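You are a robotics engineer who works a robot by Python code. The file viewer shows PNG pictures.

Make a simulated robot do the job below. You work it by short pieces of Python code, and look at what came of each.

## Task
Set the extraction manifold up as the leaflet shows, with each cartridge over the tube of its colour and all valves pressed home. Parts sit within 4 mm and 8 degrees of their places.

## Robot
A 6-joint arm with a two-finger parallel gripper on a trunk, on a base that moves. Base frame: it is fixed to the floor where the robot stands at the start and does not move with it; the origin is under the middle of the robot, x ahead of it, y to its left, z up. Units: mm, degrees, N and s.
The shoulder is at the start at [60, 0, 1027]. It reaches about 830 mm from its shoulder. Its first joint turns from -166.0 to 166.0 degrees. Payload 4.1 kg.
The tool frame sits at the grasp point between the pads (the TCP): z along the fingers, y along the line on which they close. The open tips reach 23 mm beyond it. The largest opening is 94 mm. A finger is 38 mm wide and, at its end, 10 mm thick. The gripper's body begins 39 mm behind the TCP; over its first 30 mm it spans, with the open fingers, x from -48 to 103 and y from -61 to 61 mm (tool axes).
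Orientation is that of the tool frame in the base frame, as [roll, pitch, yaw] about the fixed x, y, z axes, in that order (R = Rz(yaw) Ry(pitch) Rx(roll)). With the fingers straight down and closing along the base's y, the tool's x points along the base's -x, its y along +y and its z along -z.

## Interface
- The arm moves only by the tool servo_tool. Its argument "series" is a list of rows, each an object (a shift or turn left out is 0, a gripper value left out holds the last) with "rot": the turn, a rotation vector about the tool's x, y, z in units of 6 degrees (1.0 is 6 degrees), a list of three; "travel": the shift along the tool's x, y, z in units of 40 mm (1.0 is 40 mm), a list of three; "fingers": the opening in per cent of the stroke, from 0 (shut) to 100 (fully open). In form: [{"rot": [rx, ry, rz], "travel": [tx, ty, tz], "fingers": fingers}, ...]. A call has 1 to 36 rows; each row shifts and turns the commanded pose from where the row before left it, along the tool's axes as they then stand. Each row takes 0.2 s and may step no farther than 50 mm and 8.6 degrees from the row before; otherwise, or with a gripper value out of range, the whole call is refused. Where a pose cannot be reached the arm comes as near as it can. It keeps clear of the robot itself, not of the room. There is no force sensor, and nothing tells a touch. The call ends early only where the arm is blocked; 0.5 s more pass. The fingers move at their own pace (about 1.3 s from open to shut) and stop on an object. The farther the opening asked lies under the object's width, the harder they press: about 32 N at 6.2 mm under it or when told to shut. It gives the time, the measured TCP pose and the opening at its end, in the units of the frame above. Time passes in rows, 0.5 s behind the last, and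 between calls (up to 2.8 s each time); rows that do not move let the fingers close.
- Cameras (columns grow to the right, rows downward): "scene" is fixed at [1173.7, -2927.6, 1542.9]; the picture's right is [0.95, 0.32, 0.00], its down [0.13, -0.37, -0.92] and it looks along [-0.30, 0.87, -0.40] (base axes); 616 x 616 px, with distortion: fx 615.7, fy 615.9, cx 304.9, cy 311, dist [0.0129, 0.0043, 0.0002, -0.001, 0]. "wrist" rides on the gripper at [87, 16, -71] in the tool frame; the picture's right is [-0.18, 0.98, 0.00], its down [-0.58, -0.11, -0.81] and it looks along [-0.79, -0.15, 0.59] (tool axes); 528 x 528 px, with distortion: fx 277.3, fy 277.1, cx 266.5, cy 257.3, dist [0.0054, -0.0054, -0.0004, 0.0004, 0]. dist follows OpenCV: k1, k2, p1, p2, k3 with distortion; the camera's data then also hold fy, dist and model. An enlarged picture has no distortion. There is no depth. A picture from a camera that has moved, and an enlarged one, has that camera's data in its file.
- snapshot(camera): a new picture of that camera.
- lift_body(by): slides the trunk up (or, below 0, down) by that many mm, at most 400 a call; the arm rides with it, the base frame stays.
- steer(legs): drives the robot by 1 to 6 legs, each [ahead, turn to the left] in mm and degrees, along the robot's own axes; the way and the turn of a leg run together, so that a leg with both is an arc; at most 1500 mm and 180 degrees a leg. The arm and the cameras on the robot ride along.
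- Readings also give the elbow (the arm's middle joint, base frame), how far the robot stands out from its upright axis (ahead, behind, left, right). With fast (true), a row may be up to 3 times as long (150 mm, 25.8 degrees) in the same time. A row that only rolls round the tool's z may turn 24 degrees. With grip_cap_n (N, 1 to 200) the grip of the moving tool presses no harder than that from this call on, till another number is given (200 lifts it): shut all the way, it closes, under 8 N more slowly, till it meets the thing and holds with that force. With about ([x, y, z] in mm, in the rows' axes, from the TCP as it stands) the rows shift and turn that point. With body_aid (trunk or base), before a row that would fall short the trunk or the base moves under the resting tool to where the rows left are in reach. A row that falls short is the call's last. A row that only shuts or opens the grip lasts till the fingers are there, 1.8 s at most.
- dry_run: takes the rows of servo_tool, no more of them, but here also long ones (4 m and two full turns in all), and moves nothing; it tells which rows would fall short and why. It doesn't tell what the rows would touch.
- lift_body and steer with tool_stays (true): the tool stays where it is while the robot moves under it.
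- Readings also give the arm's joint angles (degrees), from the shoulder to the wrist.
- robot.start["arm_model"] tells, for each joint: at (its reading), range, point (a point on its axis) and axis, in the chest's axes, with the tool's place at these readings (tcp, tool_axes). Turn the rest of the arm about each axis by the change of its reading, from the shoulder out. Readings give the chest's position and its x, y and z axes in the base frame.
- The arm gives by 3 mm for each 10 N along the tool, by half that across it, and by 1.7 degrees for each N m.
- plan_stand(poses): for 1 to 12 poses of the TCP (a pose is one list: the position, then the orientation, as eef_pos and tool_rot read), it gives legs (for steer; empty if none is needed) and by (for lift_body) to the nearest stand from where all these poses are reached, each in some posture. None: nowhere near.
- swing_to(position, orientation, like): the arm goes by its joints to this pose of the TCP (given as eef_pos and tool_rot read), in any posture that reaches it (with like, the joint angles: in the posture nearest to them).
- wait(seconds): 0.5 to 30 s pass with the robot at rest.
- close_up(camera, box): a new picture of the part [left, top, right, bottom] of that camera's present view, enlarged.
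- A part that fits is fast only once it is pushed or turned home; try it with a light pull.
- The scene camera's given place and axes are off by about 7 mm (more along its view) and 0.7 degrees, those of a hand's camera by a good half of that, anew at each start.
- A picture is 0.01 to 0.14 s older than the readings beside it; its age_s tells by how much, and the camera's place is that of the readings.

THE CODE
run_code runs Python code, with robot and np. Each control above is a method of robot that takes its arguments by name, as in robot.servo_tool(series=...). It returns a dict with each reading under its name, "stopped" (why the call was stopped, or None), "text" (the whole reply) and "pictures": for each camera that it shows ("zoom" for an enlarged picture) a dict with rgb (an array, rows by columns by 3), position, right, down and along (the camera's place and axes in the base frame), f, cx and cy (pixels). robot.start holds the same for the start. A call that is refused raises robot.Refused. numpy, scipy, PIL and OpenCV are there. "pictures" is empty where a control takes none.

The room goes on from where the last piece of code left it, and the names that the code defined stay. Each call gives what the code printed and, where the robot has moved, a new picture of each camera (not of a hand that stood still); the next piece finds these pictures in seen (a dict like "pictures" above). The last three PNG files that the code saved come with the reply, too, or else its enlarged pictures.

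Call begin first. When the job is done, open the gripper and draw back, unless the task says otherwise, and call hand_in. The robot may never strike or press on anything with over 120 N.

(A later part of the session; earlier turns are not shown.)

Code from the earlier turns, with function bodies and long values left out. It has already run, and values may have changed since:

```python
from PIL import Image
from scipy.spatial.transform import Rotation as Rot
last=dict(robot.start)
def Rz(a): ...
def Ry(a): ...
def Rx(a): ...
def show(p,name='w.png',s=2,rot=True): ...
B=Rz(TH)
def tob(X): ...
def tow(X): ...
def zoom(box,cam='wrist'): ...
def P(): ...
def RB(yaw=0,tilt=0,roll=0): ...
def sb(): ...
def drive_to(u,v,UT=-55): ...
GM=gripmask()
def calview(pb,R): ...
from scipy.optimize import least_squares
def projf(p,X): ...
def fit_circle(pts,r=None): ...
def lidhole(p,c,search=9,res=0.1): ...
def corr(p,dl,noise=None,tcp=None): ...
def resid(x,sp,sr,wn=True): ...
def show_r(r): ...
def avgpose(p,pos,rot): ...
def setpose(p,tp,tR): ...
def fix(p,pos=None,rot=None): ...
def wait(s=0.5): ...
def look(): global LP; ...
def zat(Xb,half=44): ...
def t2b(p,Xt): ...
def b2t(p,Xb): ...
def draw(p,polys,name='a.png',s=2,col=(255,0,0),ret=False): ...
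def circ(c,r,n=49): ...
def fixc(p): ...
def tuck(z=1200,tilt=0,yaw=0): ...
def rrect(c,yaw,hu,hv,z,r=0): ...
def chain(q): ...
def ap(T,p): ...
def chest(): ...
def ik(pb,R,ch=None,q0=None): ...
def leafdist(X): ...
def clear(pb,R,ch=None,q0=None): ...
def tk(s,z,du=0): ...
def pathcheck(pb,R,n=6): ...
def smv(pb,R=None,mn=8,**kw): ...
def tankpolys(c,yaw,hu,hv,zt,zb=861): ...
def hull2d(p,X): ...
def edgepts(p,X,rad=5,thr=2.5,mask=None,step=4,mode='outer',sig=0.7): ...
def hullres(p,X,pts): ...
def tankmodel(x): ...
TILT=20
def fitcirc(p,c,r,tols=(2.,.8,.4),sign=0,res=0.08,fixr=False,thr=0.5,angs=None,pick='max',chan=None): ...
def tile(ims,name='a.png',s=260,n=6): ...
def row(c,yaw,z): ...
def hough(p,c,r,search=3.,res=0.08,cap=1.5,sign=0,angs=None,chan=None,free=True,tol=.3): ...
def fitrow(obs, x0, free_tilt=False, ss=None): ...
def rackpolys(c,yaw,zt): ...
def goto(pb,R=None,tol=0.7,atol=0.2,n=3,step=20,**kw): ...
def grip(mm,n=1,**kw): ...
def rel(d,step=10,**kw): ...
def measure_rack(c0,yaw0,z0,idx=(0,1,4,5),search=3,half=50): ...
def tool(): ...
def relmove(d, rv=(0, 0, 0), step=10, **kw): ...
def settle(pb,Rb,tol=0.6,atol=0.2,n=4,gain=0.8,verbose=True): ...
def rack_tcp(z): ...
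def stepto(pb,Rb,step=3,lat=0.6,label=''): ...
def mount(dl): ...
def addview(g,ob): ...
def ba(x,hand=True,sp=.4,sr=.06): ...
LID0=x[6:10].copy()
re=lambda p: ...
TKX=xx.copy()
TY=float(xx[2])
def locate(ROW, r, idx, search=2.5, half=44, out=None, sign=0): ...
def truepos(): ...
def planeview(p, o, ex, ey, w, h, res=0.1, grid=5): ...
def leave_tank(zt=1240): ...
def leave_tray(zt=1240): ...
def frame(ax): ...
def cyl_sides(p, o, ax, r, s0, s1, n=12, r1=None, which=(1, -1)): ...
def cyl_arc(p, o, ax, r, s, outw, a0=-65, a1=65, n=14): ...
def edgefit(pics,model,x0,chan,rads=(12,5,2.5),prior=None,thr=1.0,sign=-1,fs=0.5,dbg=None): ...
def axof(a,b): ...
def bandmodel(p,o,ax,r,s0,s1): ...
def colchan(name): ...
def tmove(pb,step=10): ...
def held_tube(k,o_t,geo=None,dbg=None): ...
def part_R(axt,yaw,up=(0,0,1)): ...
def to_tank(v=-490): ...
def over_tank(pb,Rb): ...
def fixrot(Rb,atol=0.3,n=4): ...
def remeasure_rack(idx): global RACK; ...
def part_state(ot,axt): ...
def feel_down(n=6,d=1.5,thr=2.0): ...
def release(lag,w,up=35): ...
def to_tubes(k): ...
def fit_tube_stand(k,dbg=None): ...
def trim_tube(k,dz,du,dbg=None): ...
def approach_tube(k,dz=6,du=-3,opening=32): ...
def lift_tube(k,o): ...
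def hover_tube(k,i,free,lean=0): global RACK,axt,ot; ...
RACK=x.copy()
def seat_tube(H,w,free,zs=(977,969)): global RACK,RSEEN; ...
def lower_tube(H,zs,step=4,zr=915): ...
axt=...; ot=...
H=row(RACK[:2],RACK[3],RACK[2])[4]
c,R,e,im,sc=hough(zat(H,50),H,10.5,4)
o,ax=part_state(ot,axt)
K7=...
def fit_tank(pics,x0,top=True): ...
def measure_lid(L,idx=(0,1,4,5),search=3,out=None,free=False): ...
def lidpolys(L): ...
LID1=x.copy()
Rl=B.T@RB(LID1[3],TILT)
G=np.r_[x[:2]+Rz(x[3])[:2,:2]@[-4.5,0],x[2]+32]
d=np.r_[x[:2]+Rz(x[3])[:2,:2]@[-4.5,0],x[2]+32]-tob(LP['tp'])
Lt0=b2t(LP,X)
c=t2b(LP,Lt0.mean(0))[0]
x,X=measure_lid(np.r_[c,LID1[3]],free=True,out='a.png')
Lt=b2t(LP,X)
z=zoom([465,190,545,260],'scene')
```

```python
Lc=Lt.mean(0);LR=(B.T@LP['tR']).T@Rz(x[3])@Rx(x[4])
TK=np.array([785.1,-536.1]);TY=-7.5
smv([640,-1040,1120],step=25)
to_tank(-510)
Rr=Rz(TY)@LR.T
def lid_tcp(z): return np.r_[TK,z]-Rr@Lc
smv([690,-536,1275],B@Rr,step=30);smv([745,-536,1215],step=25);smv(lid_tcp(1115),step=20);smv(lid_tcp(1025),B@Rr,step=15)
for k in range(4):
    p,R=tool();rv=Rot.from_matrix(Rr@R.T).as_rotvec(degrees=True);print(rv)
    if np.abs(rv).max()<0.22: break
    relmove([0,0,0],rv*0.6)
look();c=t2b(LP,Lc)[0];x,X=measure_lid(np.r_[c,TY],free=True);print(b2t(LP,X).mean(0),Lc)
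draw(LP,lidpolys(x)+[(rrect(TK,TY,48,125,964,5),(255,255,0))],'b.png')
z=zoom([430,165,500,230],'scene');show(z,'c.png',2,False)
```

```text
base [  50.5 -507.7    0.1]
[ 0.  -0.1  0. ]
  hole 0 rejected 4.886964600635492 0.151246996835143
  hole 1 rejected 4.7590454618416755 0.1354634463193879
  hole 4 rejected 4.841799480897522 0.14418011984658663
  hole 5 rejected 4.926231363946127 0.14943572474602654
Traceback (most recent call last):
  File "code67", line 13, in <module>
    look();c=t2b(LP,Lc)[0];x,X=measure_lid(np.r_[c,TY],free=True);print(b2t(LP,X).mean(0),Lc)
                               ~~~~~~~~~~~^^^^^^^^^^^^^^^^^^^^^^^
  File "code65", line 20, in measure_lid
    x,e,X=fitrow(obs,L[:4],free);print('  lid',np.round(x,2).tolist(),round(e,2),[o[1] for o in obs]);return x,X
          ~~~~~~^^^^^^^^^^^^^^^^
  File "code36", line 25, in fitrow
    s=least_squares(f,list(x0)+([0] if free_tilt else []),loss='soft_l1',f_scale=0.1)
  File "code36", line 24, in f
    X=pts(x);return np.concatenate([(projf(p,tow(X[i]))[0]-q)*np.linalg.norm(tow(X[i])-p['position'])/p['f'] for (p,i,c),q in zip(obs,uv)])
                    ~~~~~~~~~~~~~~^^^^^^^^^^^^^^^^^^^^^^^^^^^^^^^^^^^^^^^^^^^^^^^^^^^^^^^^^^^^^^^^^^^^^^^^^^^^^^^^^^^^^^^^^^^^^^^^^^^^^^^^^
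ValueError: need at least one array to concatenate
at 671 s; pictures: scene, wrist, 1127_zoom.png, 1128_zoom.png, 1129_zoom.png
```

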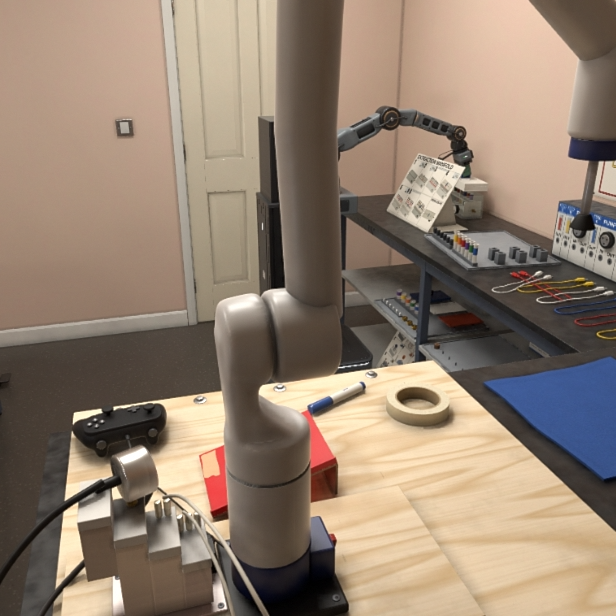

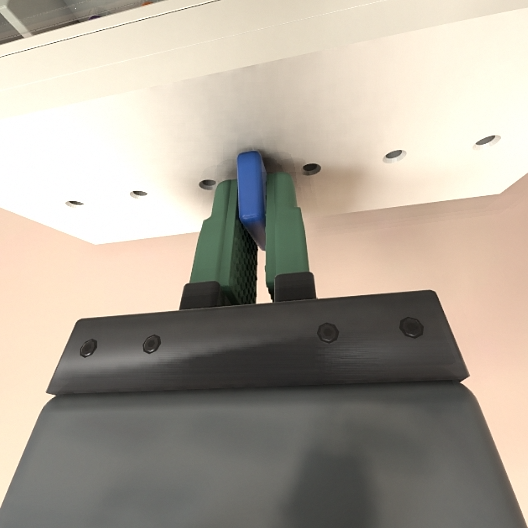

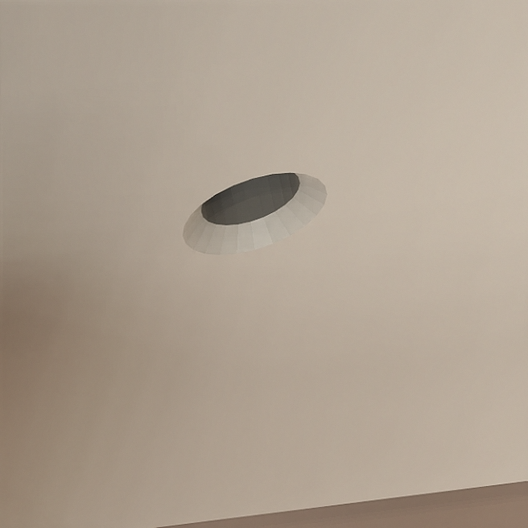

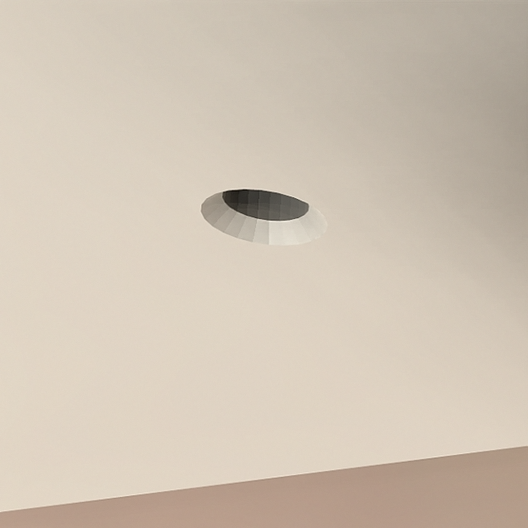

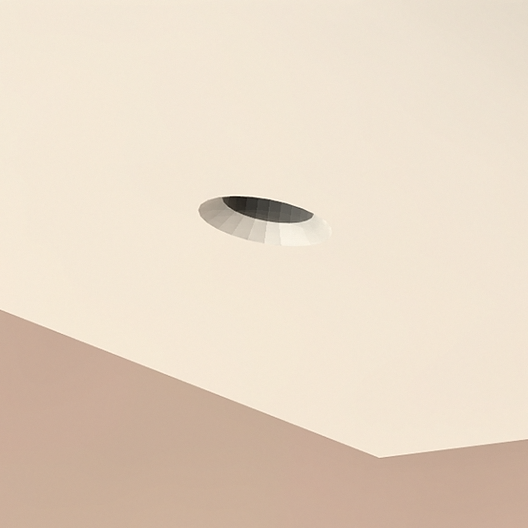

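```python
c=t2b(LP,Lc)[0]-[0,0,3.5];x,X=measure_lid(np.r_[c,TY],free=True,search=4);x,X=measure_lid(x[:4],free=True,search=2);print(b2t(LP,X).mean(0),Lc,last['grip_width'])
def lidedges(x,p):
    R=Rz(x[3])@Rx(x[4])@Ry(x[5]);out=[]
    for s in np.linspace(-125,125,40):
        if abs(s+10)>45: out.append((x[:3]+R@[55,s,0],R[:,1],R[:,0],0))
    for s in np.linspace(-60,60,20): out.append((x[:3]+R@[-55,s,0],R[:,1],-R[:,0],0))
    return out
x6,e,fr=edgefit([LP],lidedges,[*x,0],lambda a:a.astype(float).mean(2),rads=(4,2.5),prior=lambda y:np.r_[(y[:5]-x)*10],thr=1);print(np.round(x6,2).tolist(),e,fr)
draw(LP,lidpolys(x)+[(rrect(TK,TY,48,125,964,5),(255,255,0))],'b.png')
z=zoom([430,165,500,230],'scene');show(z,'c.png',2,False)
```

```text
lid [786.85, -535.86, 1022.67, -7.57, -0.12] 0.03 [0, 1, 4, 5]
  lid [786.81, -535.84, 1022.67, -7.58, -0.11] 0.06 [0, 1, 4, 5]
[ 8.8  0.2 34.6] [ 6.9  0.2 31.2] 9.8
[786.8, -535.84, 1022.54, -7.57, -0.12, 1.54] 0.06275514211465366 0.9347826086956522
at 671 s; pictures: b.png, c.png
```

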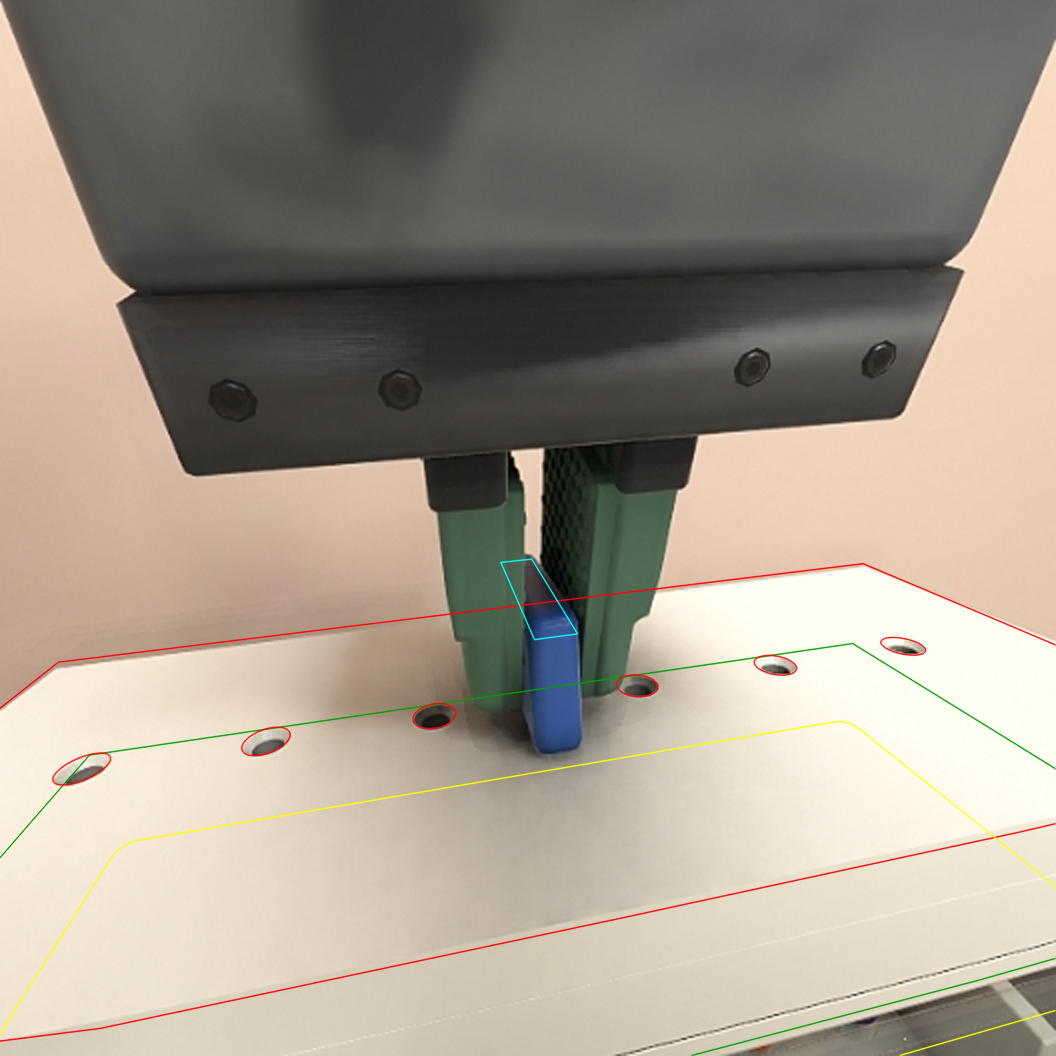

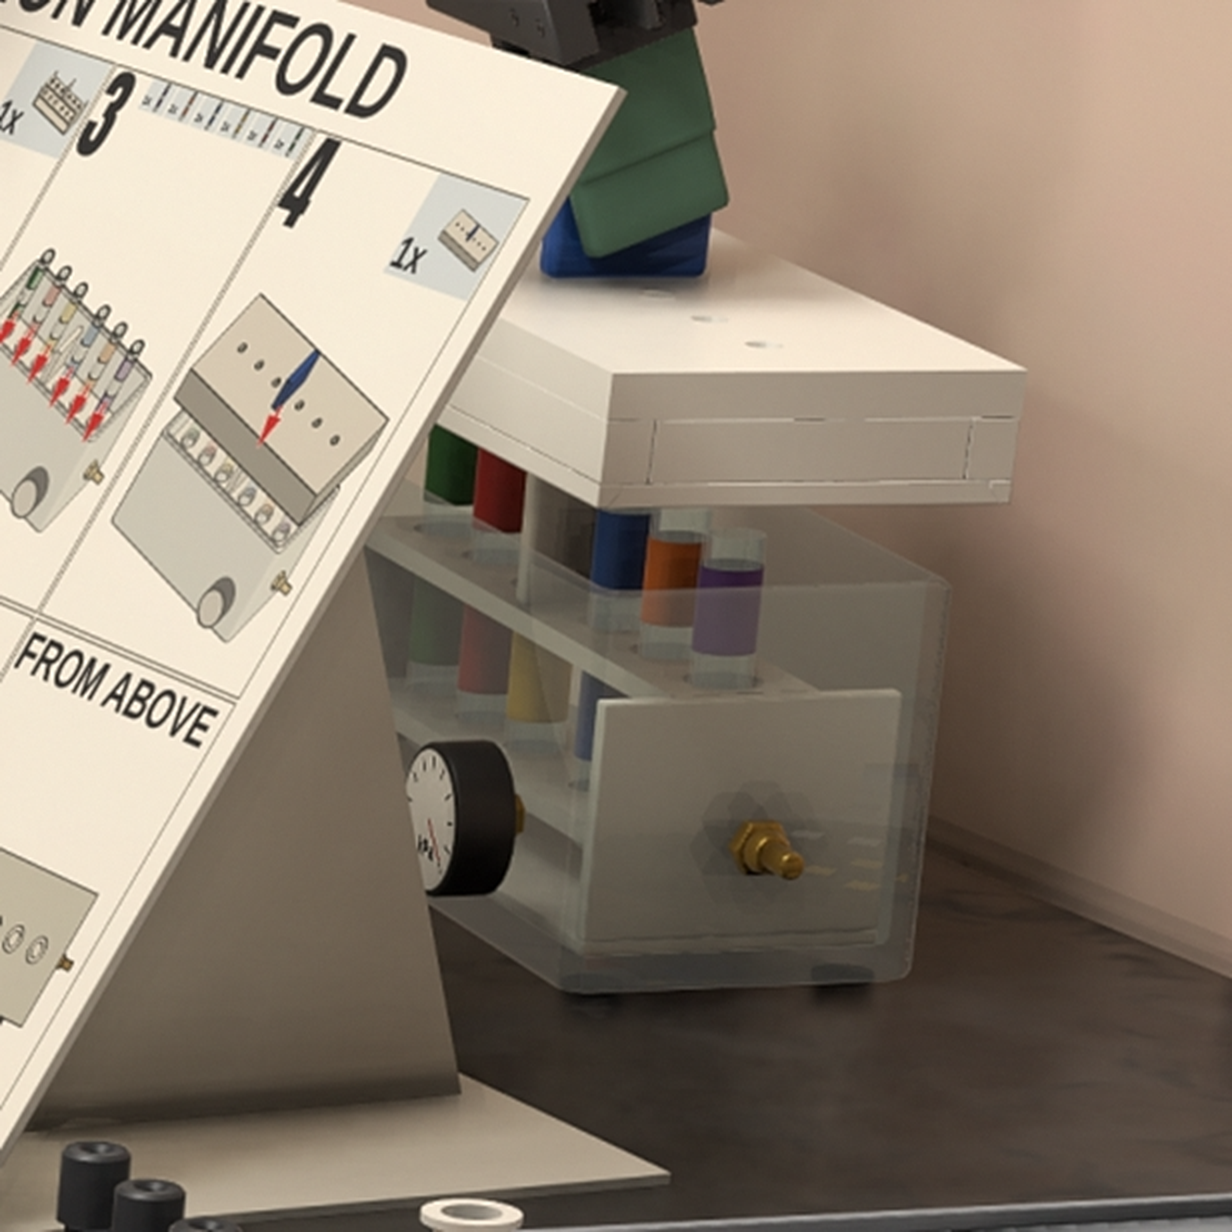

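```python
def lid_in_hand():
    global Lc,LR
    look();c=t2b(LP,Lc)[0];x,X=measure_lid(np.r_[c,TY],free=True,search=3)
    Rn=B.T@LP['tR']@LR;p0=np.degrees(np.arcsin(-Rn[2,0]))
    x6,e,fr=edgefit([LP],lidedges,[*x,p0],lambda a:a.astype(float).mean(2),rads=(4,2.5),prior=lambda y:np.r_[(y[:5]-x)*10],thr=1)
    Lc=b2t(LP,x6[:3])[0];LR=(B.T@LP['tR']).T@Rz(x6[3])@Rx(x6[4])@Ry(x6[5]);print('  lid6',np.round(x6,2).tolist(),'in tool',Lc);return x6
Lc=b2t(LP,x6[:3])[0];LR=(B.T@LP['tR']).T@Rz(x6[3])@Rx(x6[4])@Ry(x6[5])
Rr=Rz(TY)@LR.T
p,R=tool();relmove(lid_tcp(1008)-p,Rot.from_matrix(Rr@R.T).as_rotvec(degrees=True),step=4)
x6=lid_in_hand()
z=zoom([430,165,500,230],'scene');SZ=z
# scene camera: shift its picture so that the tank's near end fits
def sdraw(z,polys,shift,name,s=2):
    q=dict(z);q['cx']=z['cx']+shift[0];q['cy']=z['cy']+shift[1]
    Image.fromarray(draw(q,polys,s=s,ret=True)[::-1,::-1]).save(name)
nz=np.r_[TK+Rz(TY)[:2,:2]@[46.5,-123.5],964];print(projf(z,tow(nz)))
SH=np.array([948,582])/2-projf(z,tow(nz))[0]
sdraw(z,lidpolys(x6)[:2]+[(rrect(TK,TY,48,125,964,5),(255,255,0)),(rrect(TK,TY,48,125,866,5),(255,255,0))],SH,'c.png')
```

```text
lid [784.82, -536.27, 1008.04, -7.53, 0.09] 0.02 [0, 1, 4, 5]
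  lid6 [784.81, -536.27, 1007.86, -7.54, 0.09, -0.06] in tool [ 8.8  0.2 34.8]
[[476.2 219.2]]
at 672 s; pictures: scene, wrist, c.png
```

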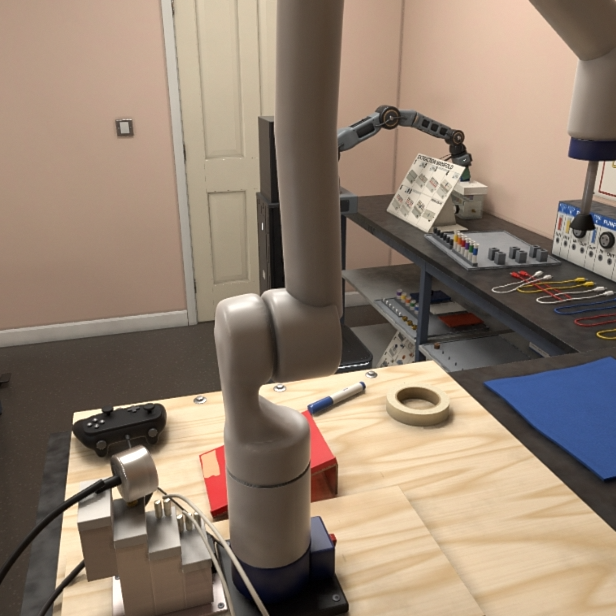

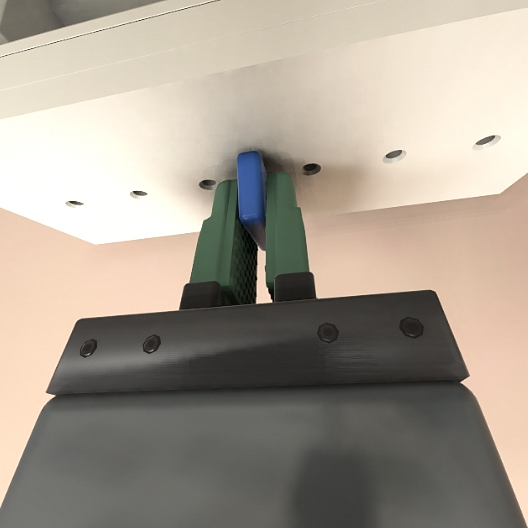

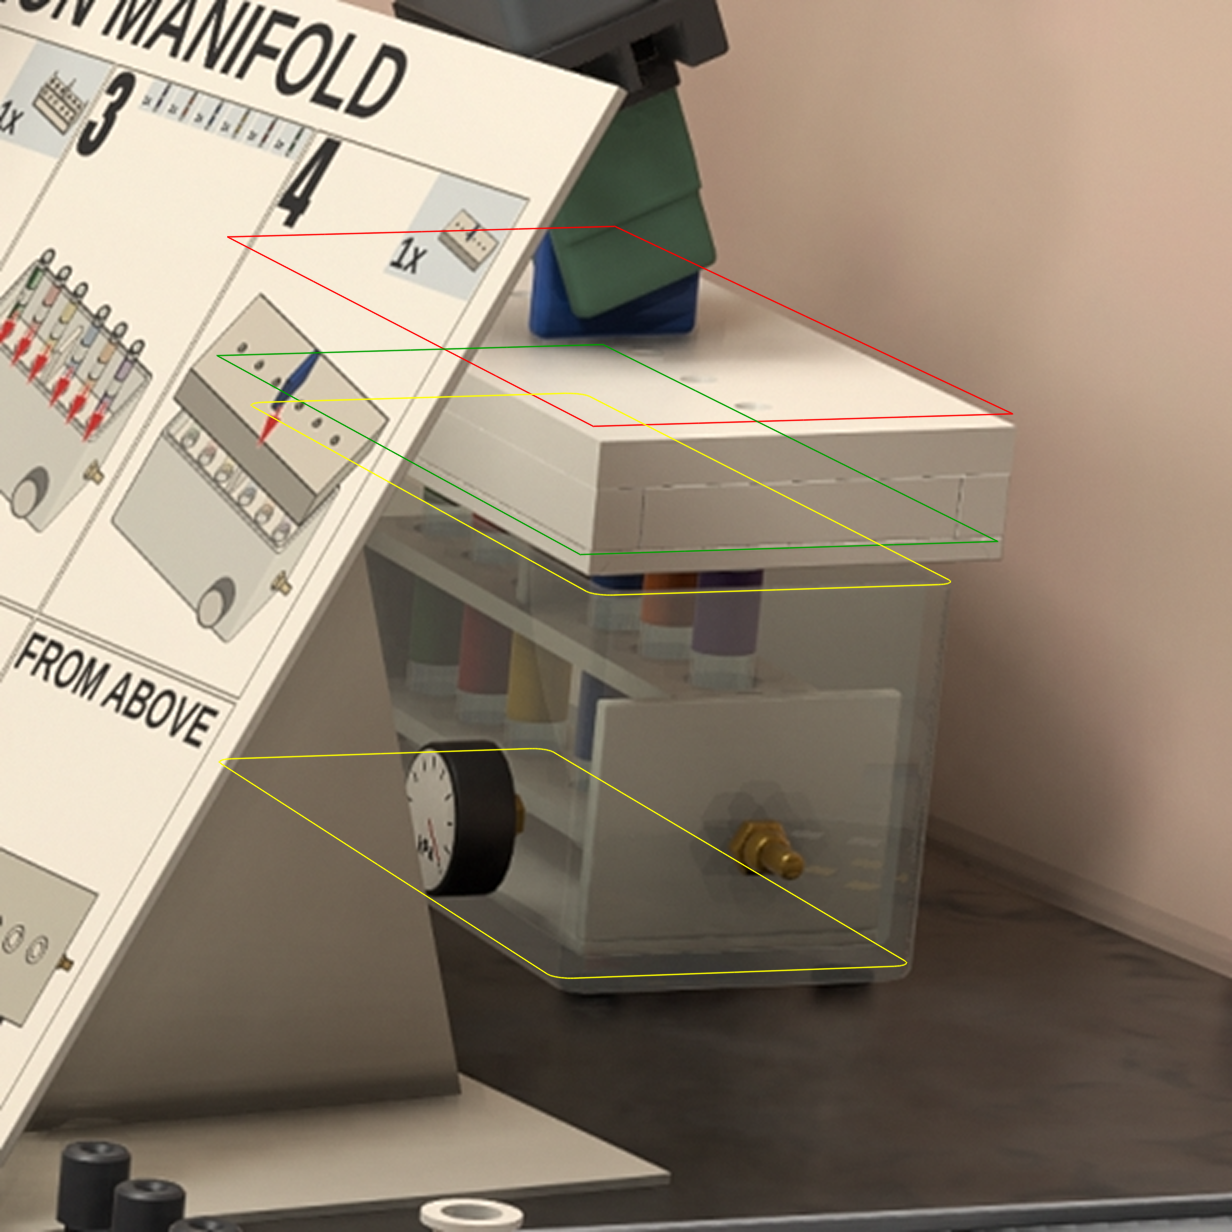

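```python
ot=Lc
relmove([0,0,-6],step=2)
lag=feel_down(9,thr=2.2)
x6=lid_in_hand()
z=zoom([430,165,500,230],'scene');show(z,'c.png',2,False)
```

```text
cmd -1.5 lag 0.1 o z 999.5
  cmd -3.0 lag -0.39 o z 997.5
  cmd -4.5 lag -0.51 o z 995.9
  cmd -6.0 lag -0.35 o z 994.6
  cmd -7.5 lag 0.48 o z 993.9
  cmd -9.0 lag 1.92 o z 993.8
  cmd -10.5 lag 3.42 o z 993.8
  lid [784.17, -535.73, 994.0, -7.46, 0.0] 0.03 [0, 1, 4, 5]
  lid6 [784.16, -535.72, 993.82, -7.46, 0.01, 0.07] in tool [ 8.8  0.2 34.8]
at 678 s; pictures: scene, wrist, c.png
```

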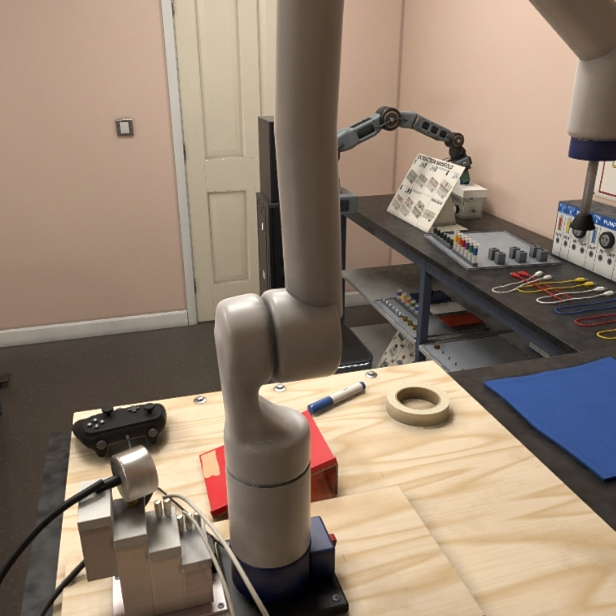

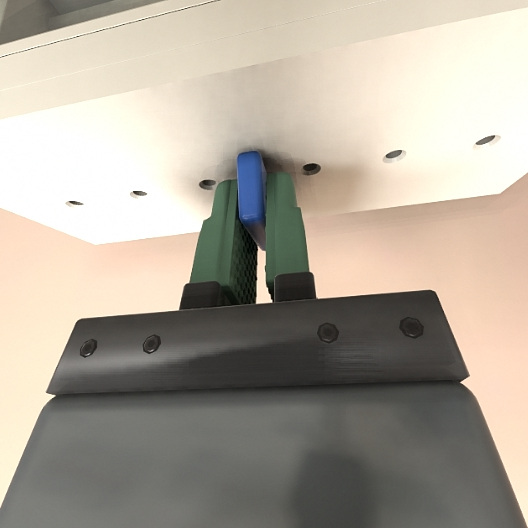

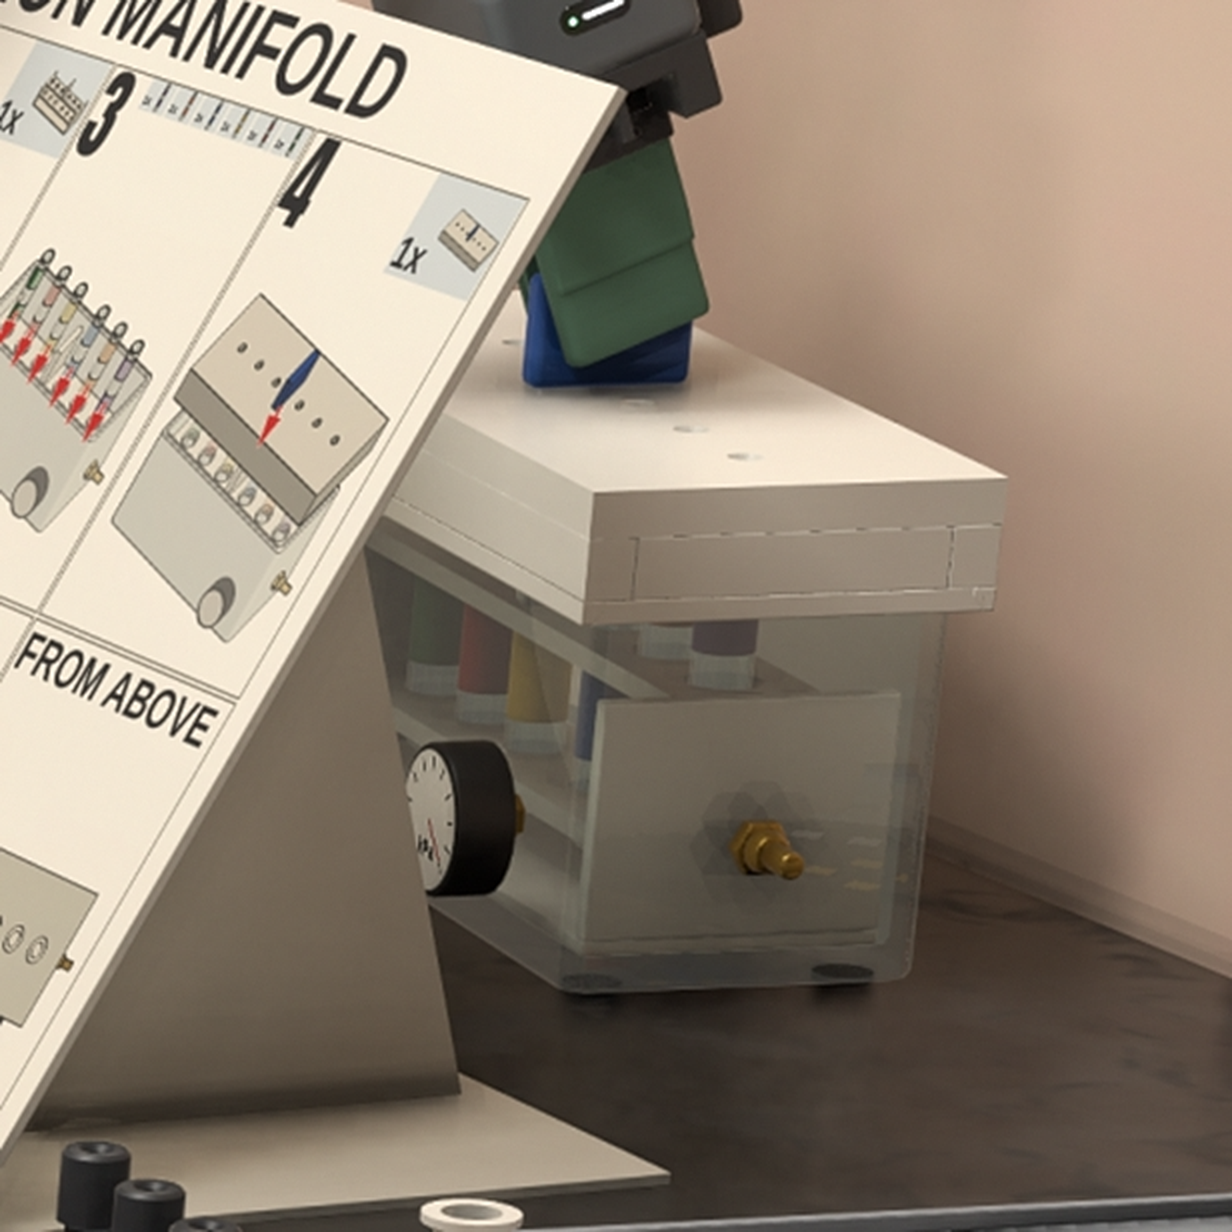

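```python
relmove([0,0,lag-0.5]);print(grip(30,2));relmove([0,0,40],step=8)
LID=np.array([784.2,-535.7,994,-7.46]);Ls=[]
for pb,a in [(tk(0,1070,-8),(TY,20)),(tk(10,1090,-14),(TY+6,16)),(tk(-10,1075,-5),(TY-6,22)),(tk(0,1110,-12),(TY,16))]:
    smv(pb,RB(*a),step=20);look();x,X=measure_lid(LID,idx=(0,1,4,5));Ls.append(x)
LID=np.mean(Ls,0);print(LID)
x6,e,fr=edgefit([LP],lidedges,[*x,0,0],lambda a:a.astype(float).mean(2),rads=(4,2.5),prior=lambda y:np.r_[(y[:4]-x)*10],thr=1);print(x6,e,fr)
draw(LP,lidpolys(x),'b.png')
```

```text
29.8
  lid [784.46, -535.92, 993.39, -7.51] 0.01 [0, 1, 4, 5]
  lid [784.51, -535.47, 993.65, -7.59] 0.03 [0, 1, 4, 5]
  lid [783.42, -535.48, 994.18, -7.54] 0.02 [0, 1, 4, 5]
  lid [783.78, -535.49, 993.79, -7.46] 0.04 [0, 1, 4, 5]
[ 784.  -535.6  993.8   -7.5]
[ 783.8 -535.5  993.8   -7.5    0.     0.5] 0.019102562680937095 0.5652173913043478
at 684 s; pictures: scene, wrist, b.png
```

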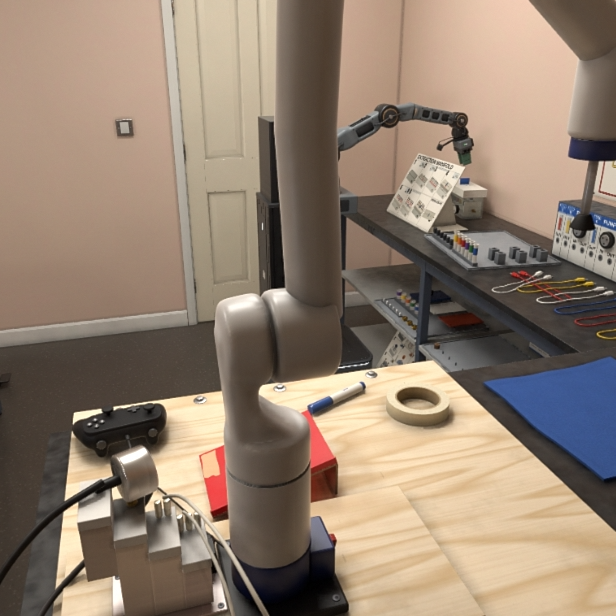

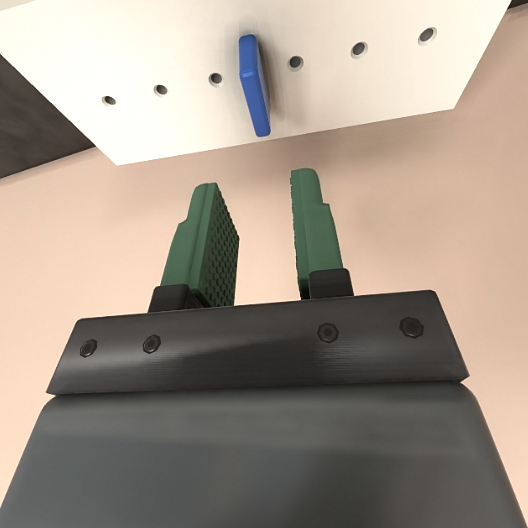

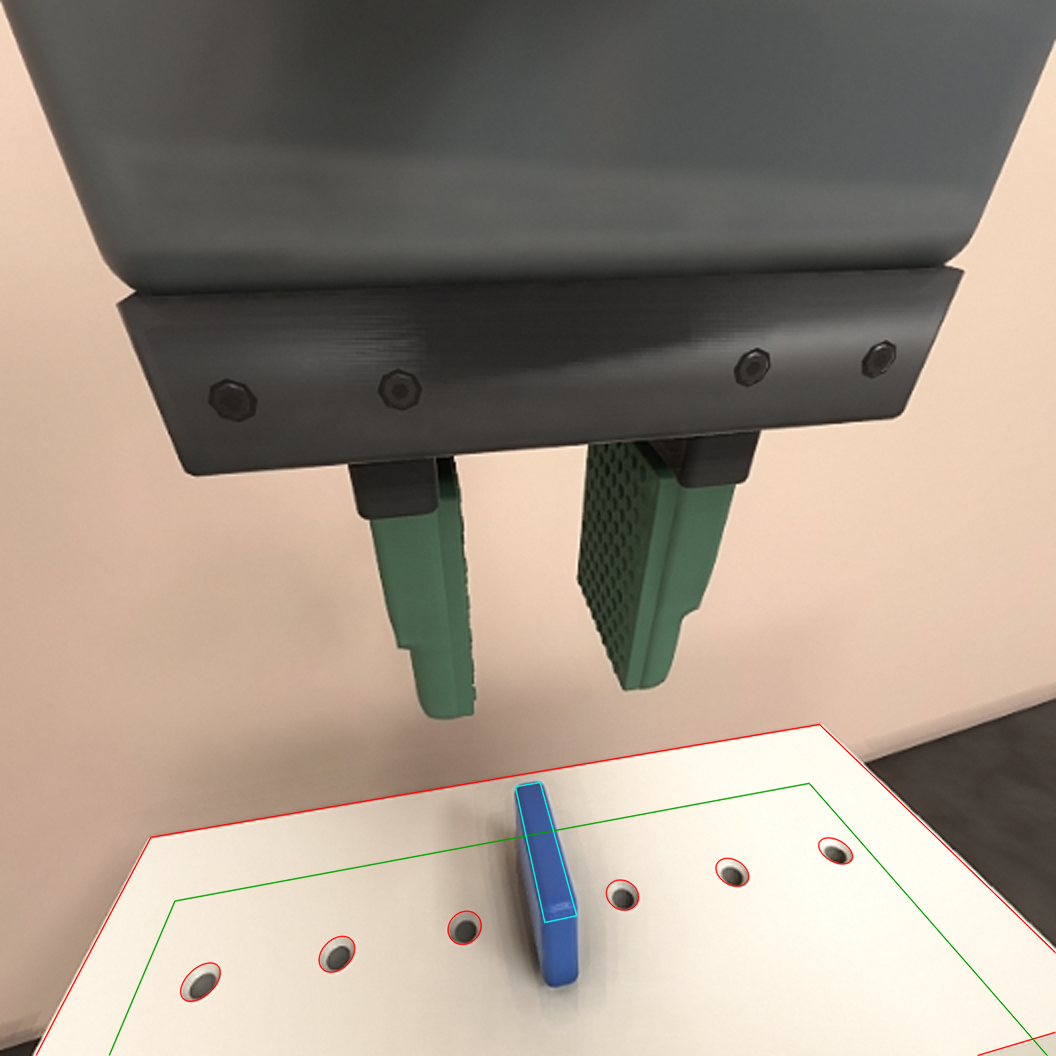

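```python
VS=np.array([np.array([460.6,-897.9])+(np.array([443.7,-1068.5])-[460.6,-897.9])*k/5 for k in range(6)]);VY=-5.7
for k in (0,5): print(clear([*VS[k],915],RB(VY,TILT)),clear([*VS[k],1000],RB(VY,TILT)))
leave_tank();smv([440,-850,1180],RB(VY,TILT),step=35);smv([440,-960,985],step=30);sb()
V1=look();show(V1,'b.png')
V1z=[zat([*VS[k],892],44) for k in range(6)];tile([z['rgb'][::-1,::-1] for z in V1z],'a.png',528,3)
```

```text
{'q': array([ 53.,  49.,   0.,  96.,  36.,  25., -79.]), 'err': np.float64(0.0), 'fore': 141, 'hand': 64, 'cam': 133} {'q': array([ 53.,  38.,   0.,  98.,  27.,  33., -69.]), 'err': np.float64(0.0), 'fore': 179, 'hand': 98, 'cam': 172}
{'q': array([ 64.,  72.,   0.,  48.,  22.,  51., -71.]), 'err': np.float64(0.0), 'fore': 248, 'hand': 214, 'cam': 251} {'q': array([ 64.,  63.,   0.,  50.,  20.,  57., -68.]), 'err': np.float64(0.0), 'fore': 278, 'hand': 232, 'cam': 278}
t 692.0 P [ 440.8 -961.   982.9] zaxis [ 19.8  -2.2 -53.7] yaxis [ 5.4 57.  -0.4] grip 29.8 q [59.2, 45.5, 0.0, 87.0, 26.6, 38.0, -73.4] base [  50.1 -507.8    0.1] chestz 1157.2
at 692 s; pictures: scene, wrist, b.png, a.png
```

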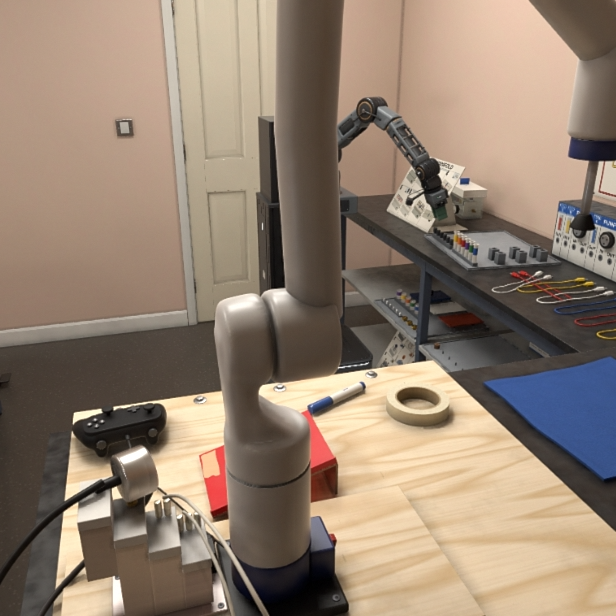

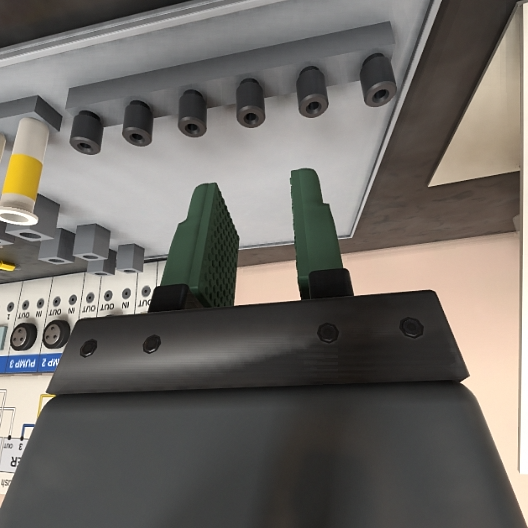

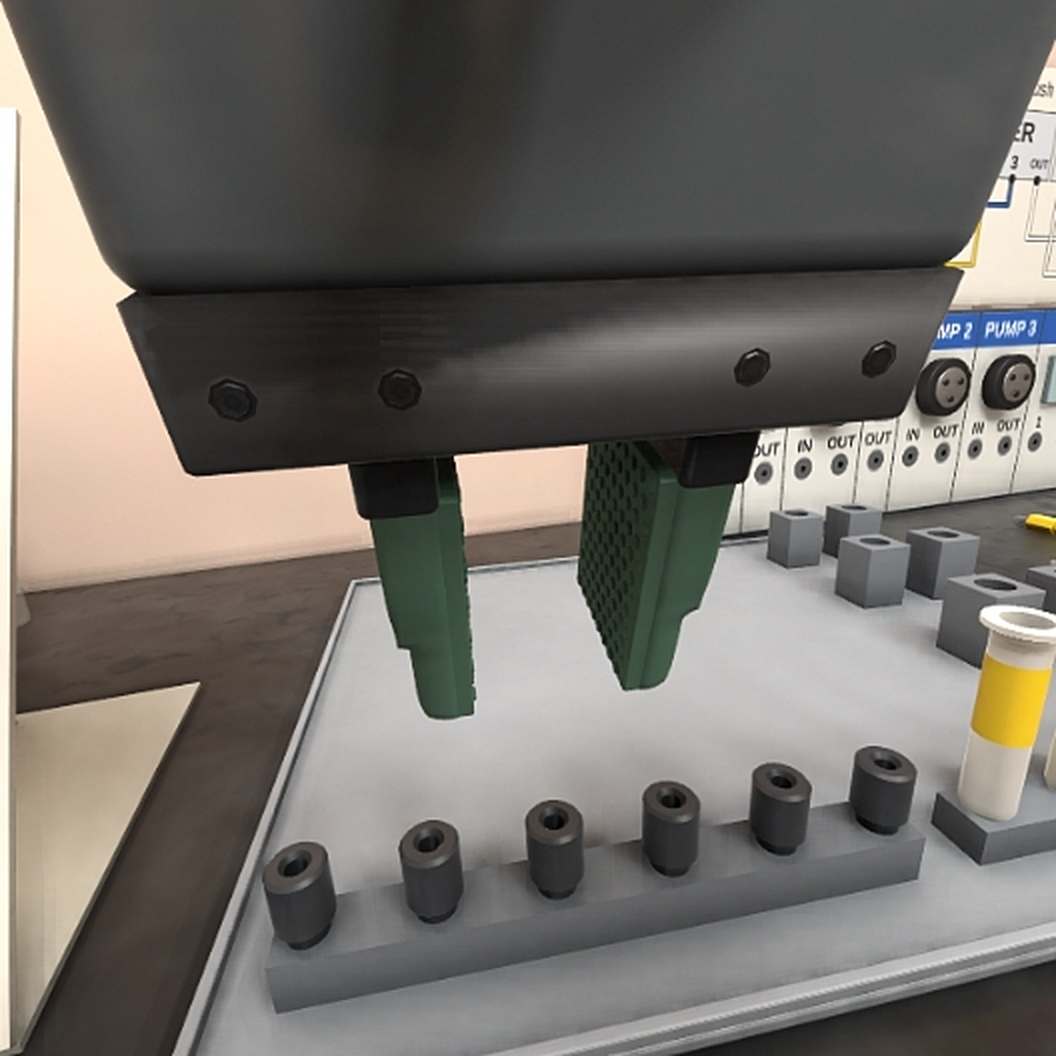

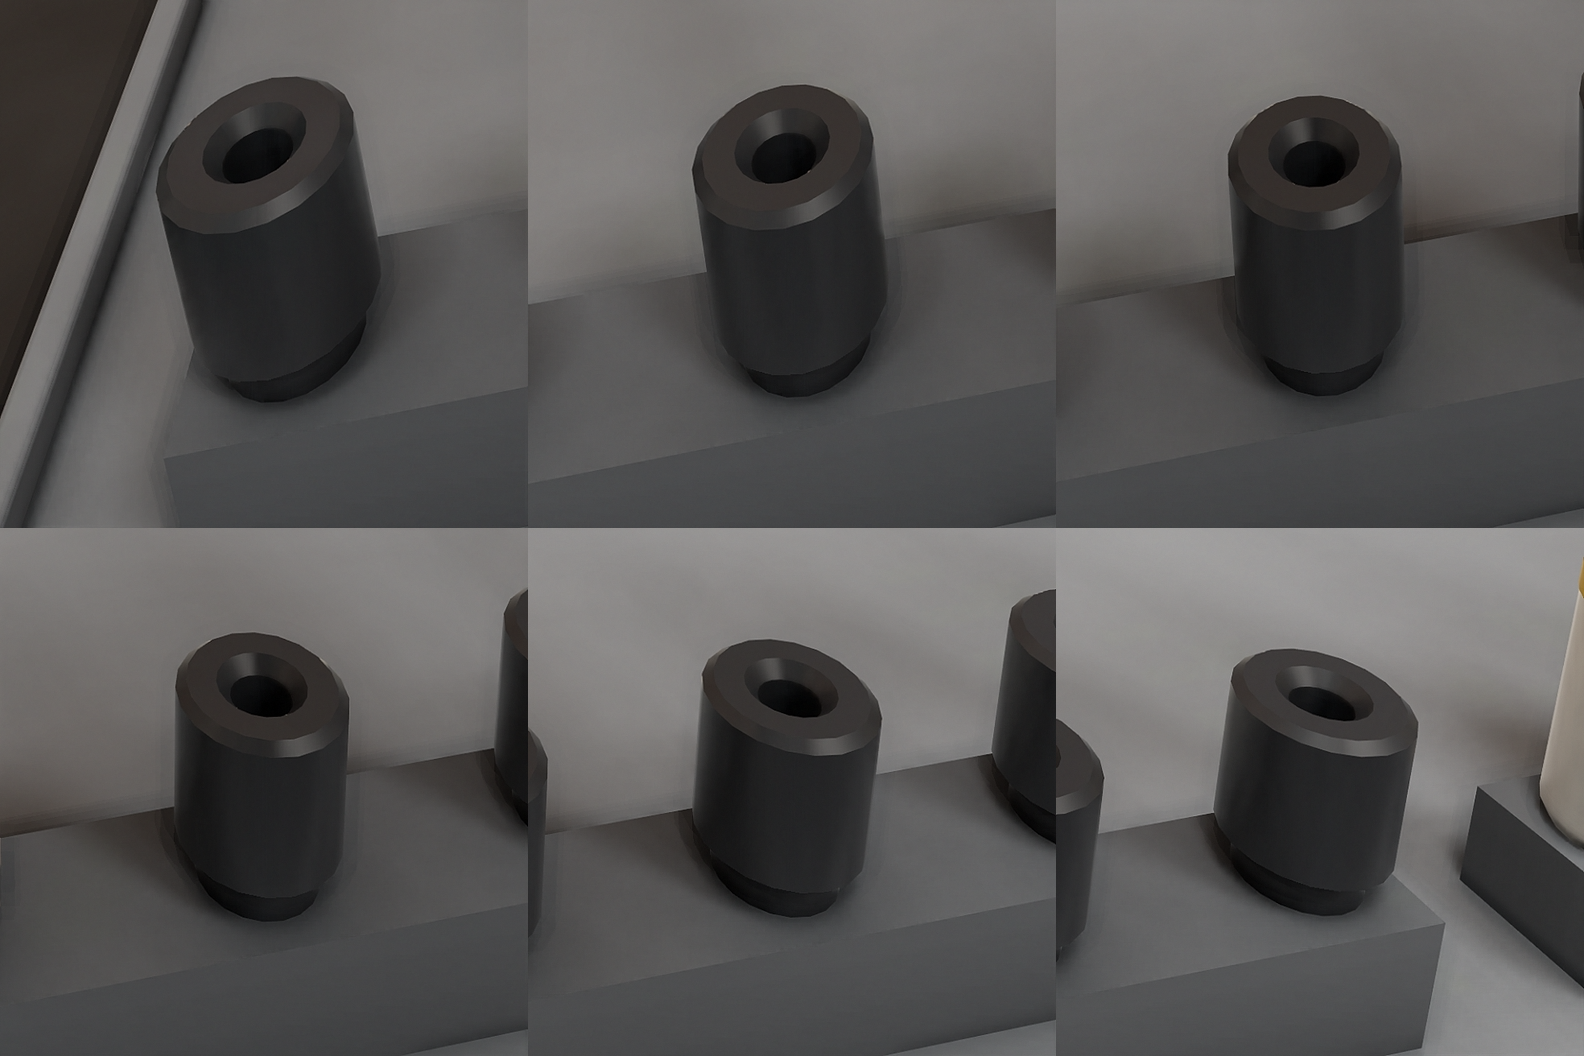

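```python
gray=lambda a:a.astype(float).mean(2)
def sg(L,s): return [e+(s,) for e in L]
def valvetop(p,o,ax,g):
    r,rt,rs=g[:3]
    return sg(cyl_sides(p,o,ax,r,2,12,8),1)+sg(cyl_arc(p,o,ax,rt,0,'out',-170,170,24),0)+sg(cyl_arc(p,o,ax,rs,0,'out',-170,170,20),0)
smv([440,-1000,950],RB(VY+20,TILT),step=20);V2=look();V2z={k:zat([*VS[k],892],44) for k in (2,3,4)}
dbg=[];VT={}
for k in (2,3,4):
    # coarse: silhouette only
    x0=np.array([*VS[k],902.])
    m0=lambda x,p:sg(cyl_sides(p,x,np.array([0,0,1.]),7,2,10,8),1)+sg(cyl_arc(p,x,np.array([0,0,1.]),6.3,0,'out',120,240,12),1)
    x0,e,fr=edgefit([V1z[k],V2z[k]],m0,x0,gray,rads=(35,20,10),thr=2)
    m=lambda x,p:valvetop(p,x[:3]+(0 if p is V1z[k] else x[6:9]),np.array([0,0,1.]),x[3:6])
    x,e,fr=edgefit([V1z[k],V2z[k]],m,[*x0,7,6.2,3.6,0,0,0],gray,rads=(8,5,3),thr=.7,prior=lambda x:x[6:9]*1.,dbg=dbg)
    print(k,np.round(x,2).tolist(),round(e,2),round(fr,2));VT[k]=x
tile(dbg,'a.png',400,4)
o=VT[3][:3]+VT[3][6:9]
Image.fromarray(planeview(V2z[3],o,(Rz(VY+20))@[0,-1,0],[0,0,-1],30,60,0.06,2)[300:]).save('b.png')
```

```text
2 [454.96, -966.33, 903.65, 7.91, 6.94, 4.16, -0.13, -0.11, 0.42] 0.14 0.78
3 [451.87, -1000.34, 903.3, 7.96, 6.96, 4.18, -0.76, -0.1, 0.89] 0.15 1.0
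4 [448.24, -1034.17, 903.42, 7.93, 6.94, 4.16, -1.06, -0.1, 1.04] 0.2 0.97
at 693 s; pictures: scene, wrist, a.png, b.png
```

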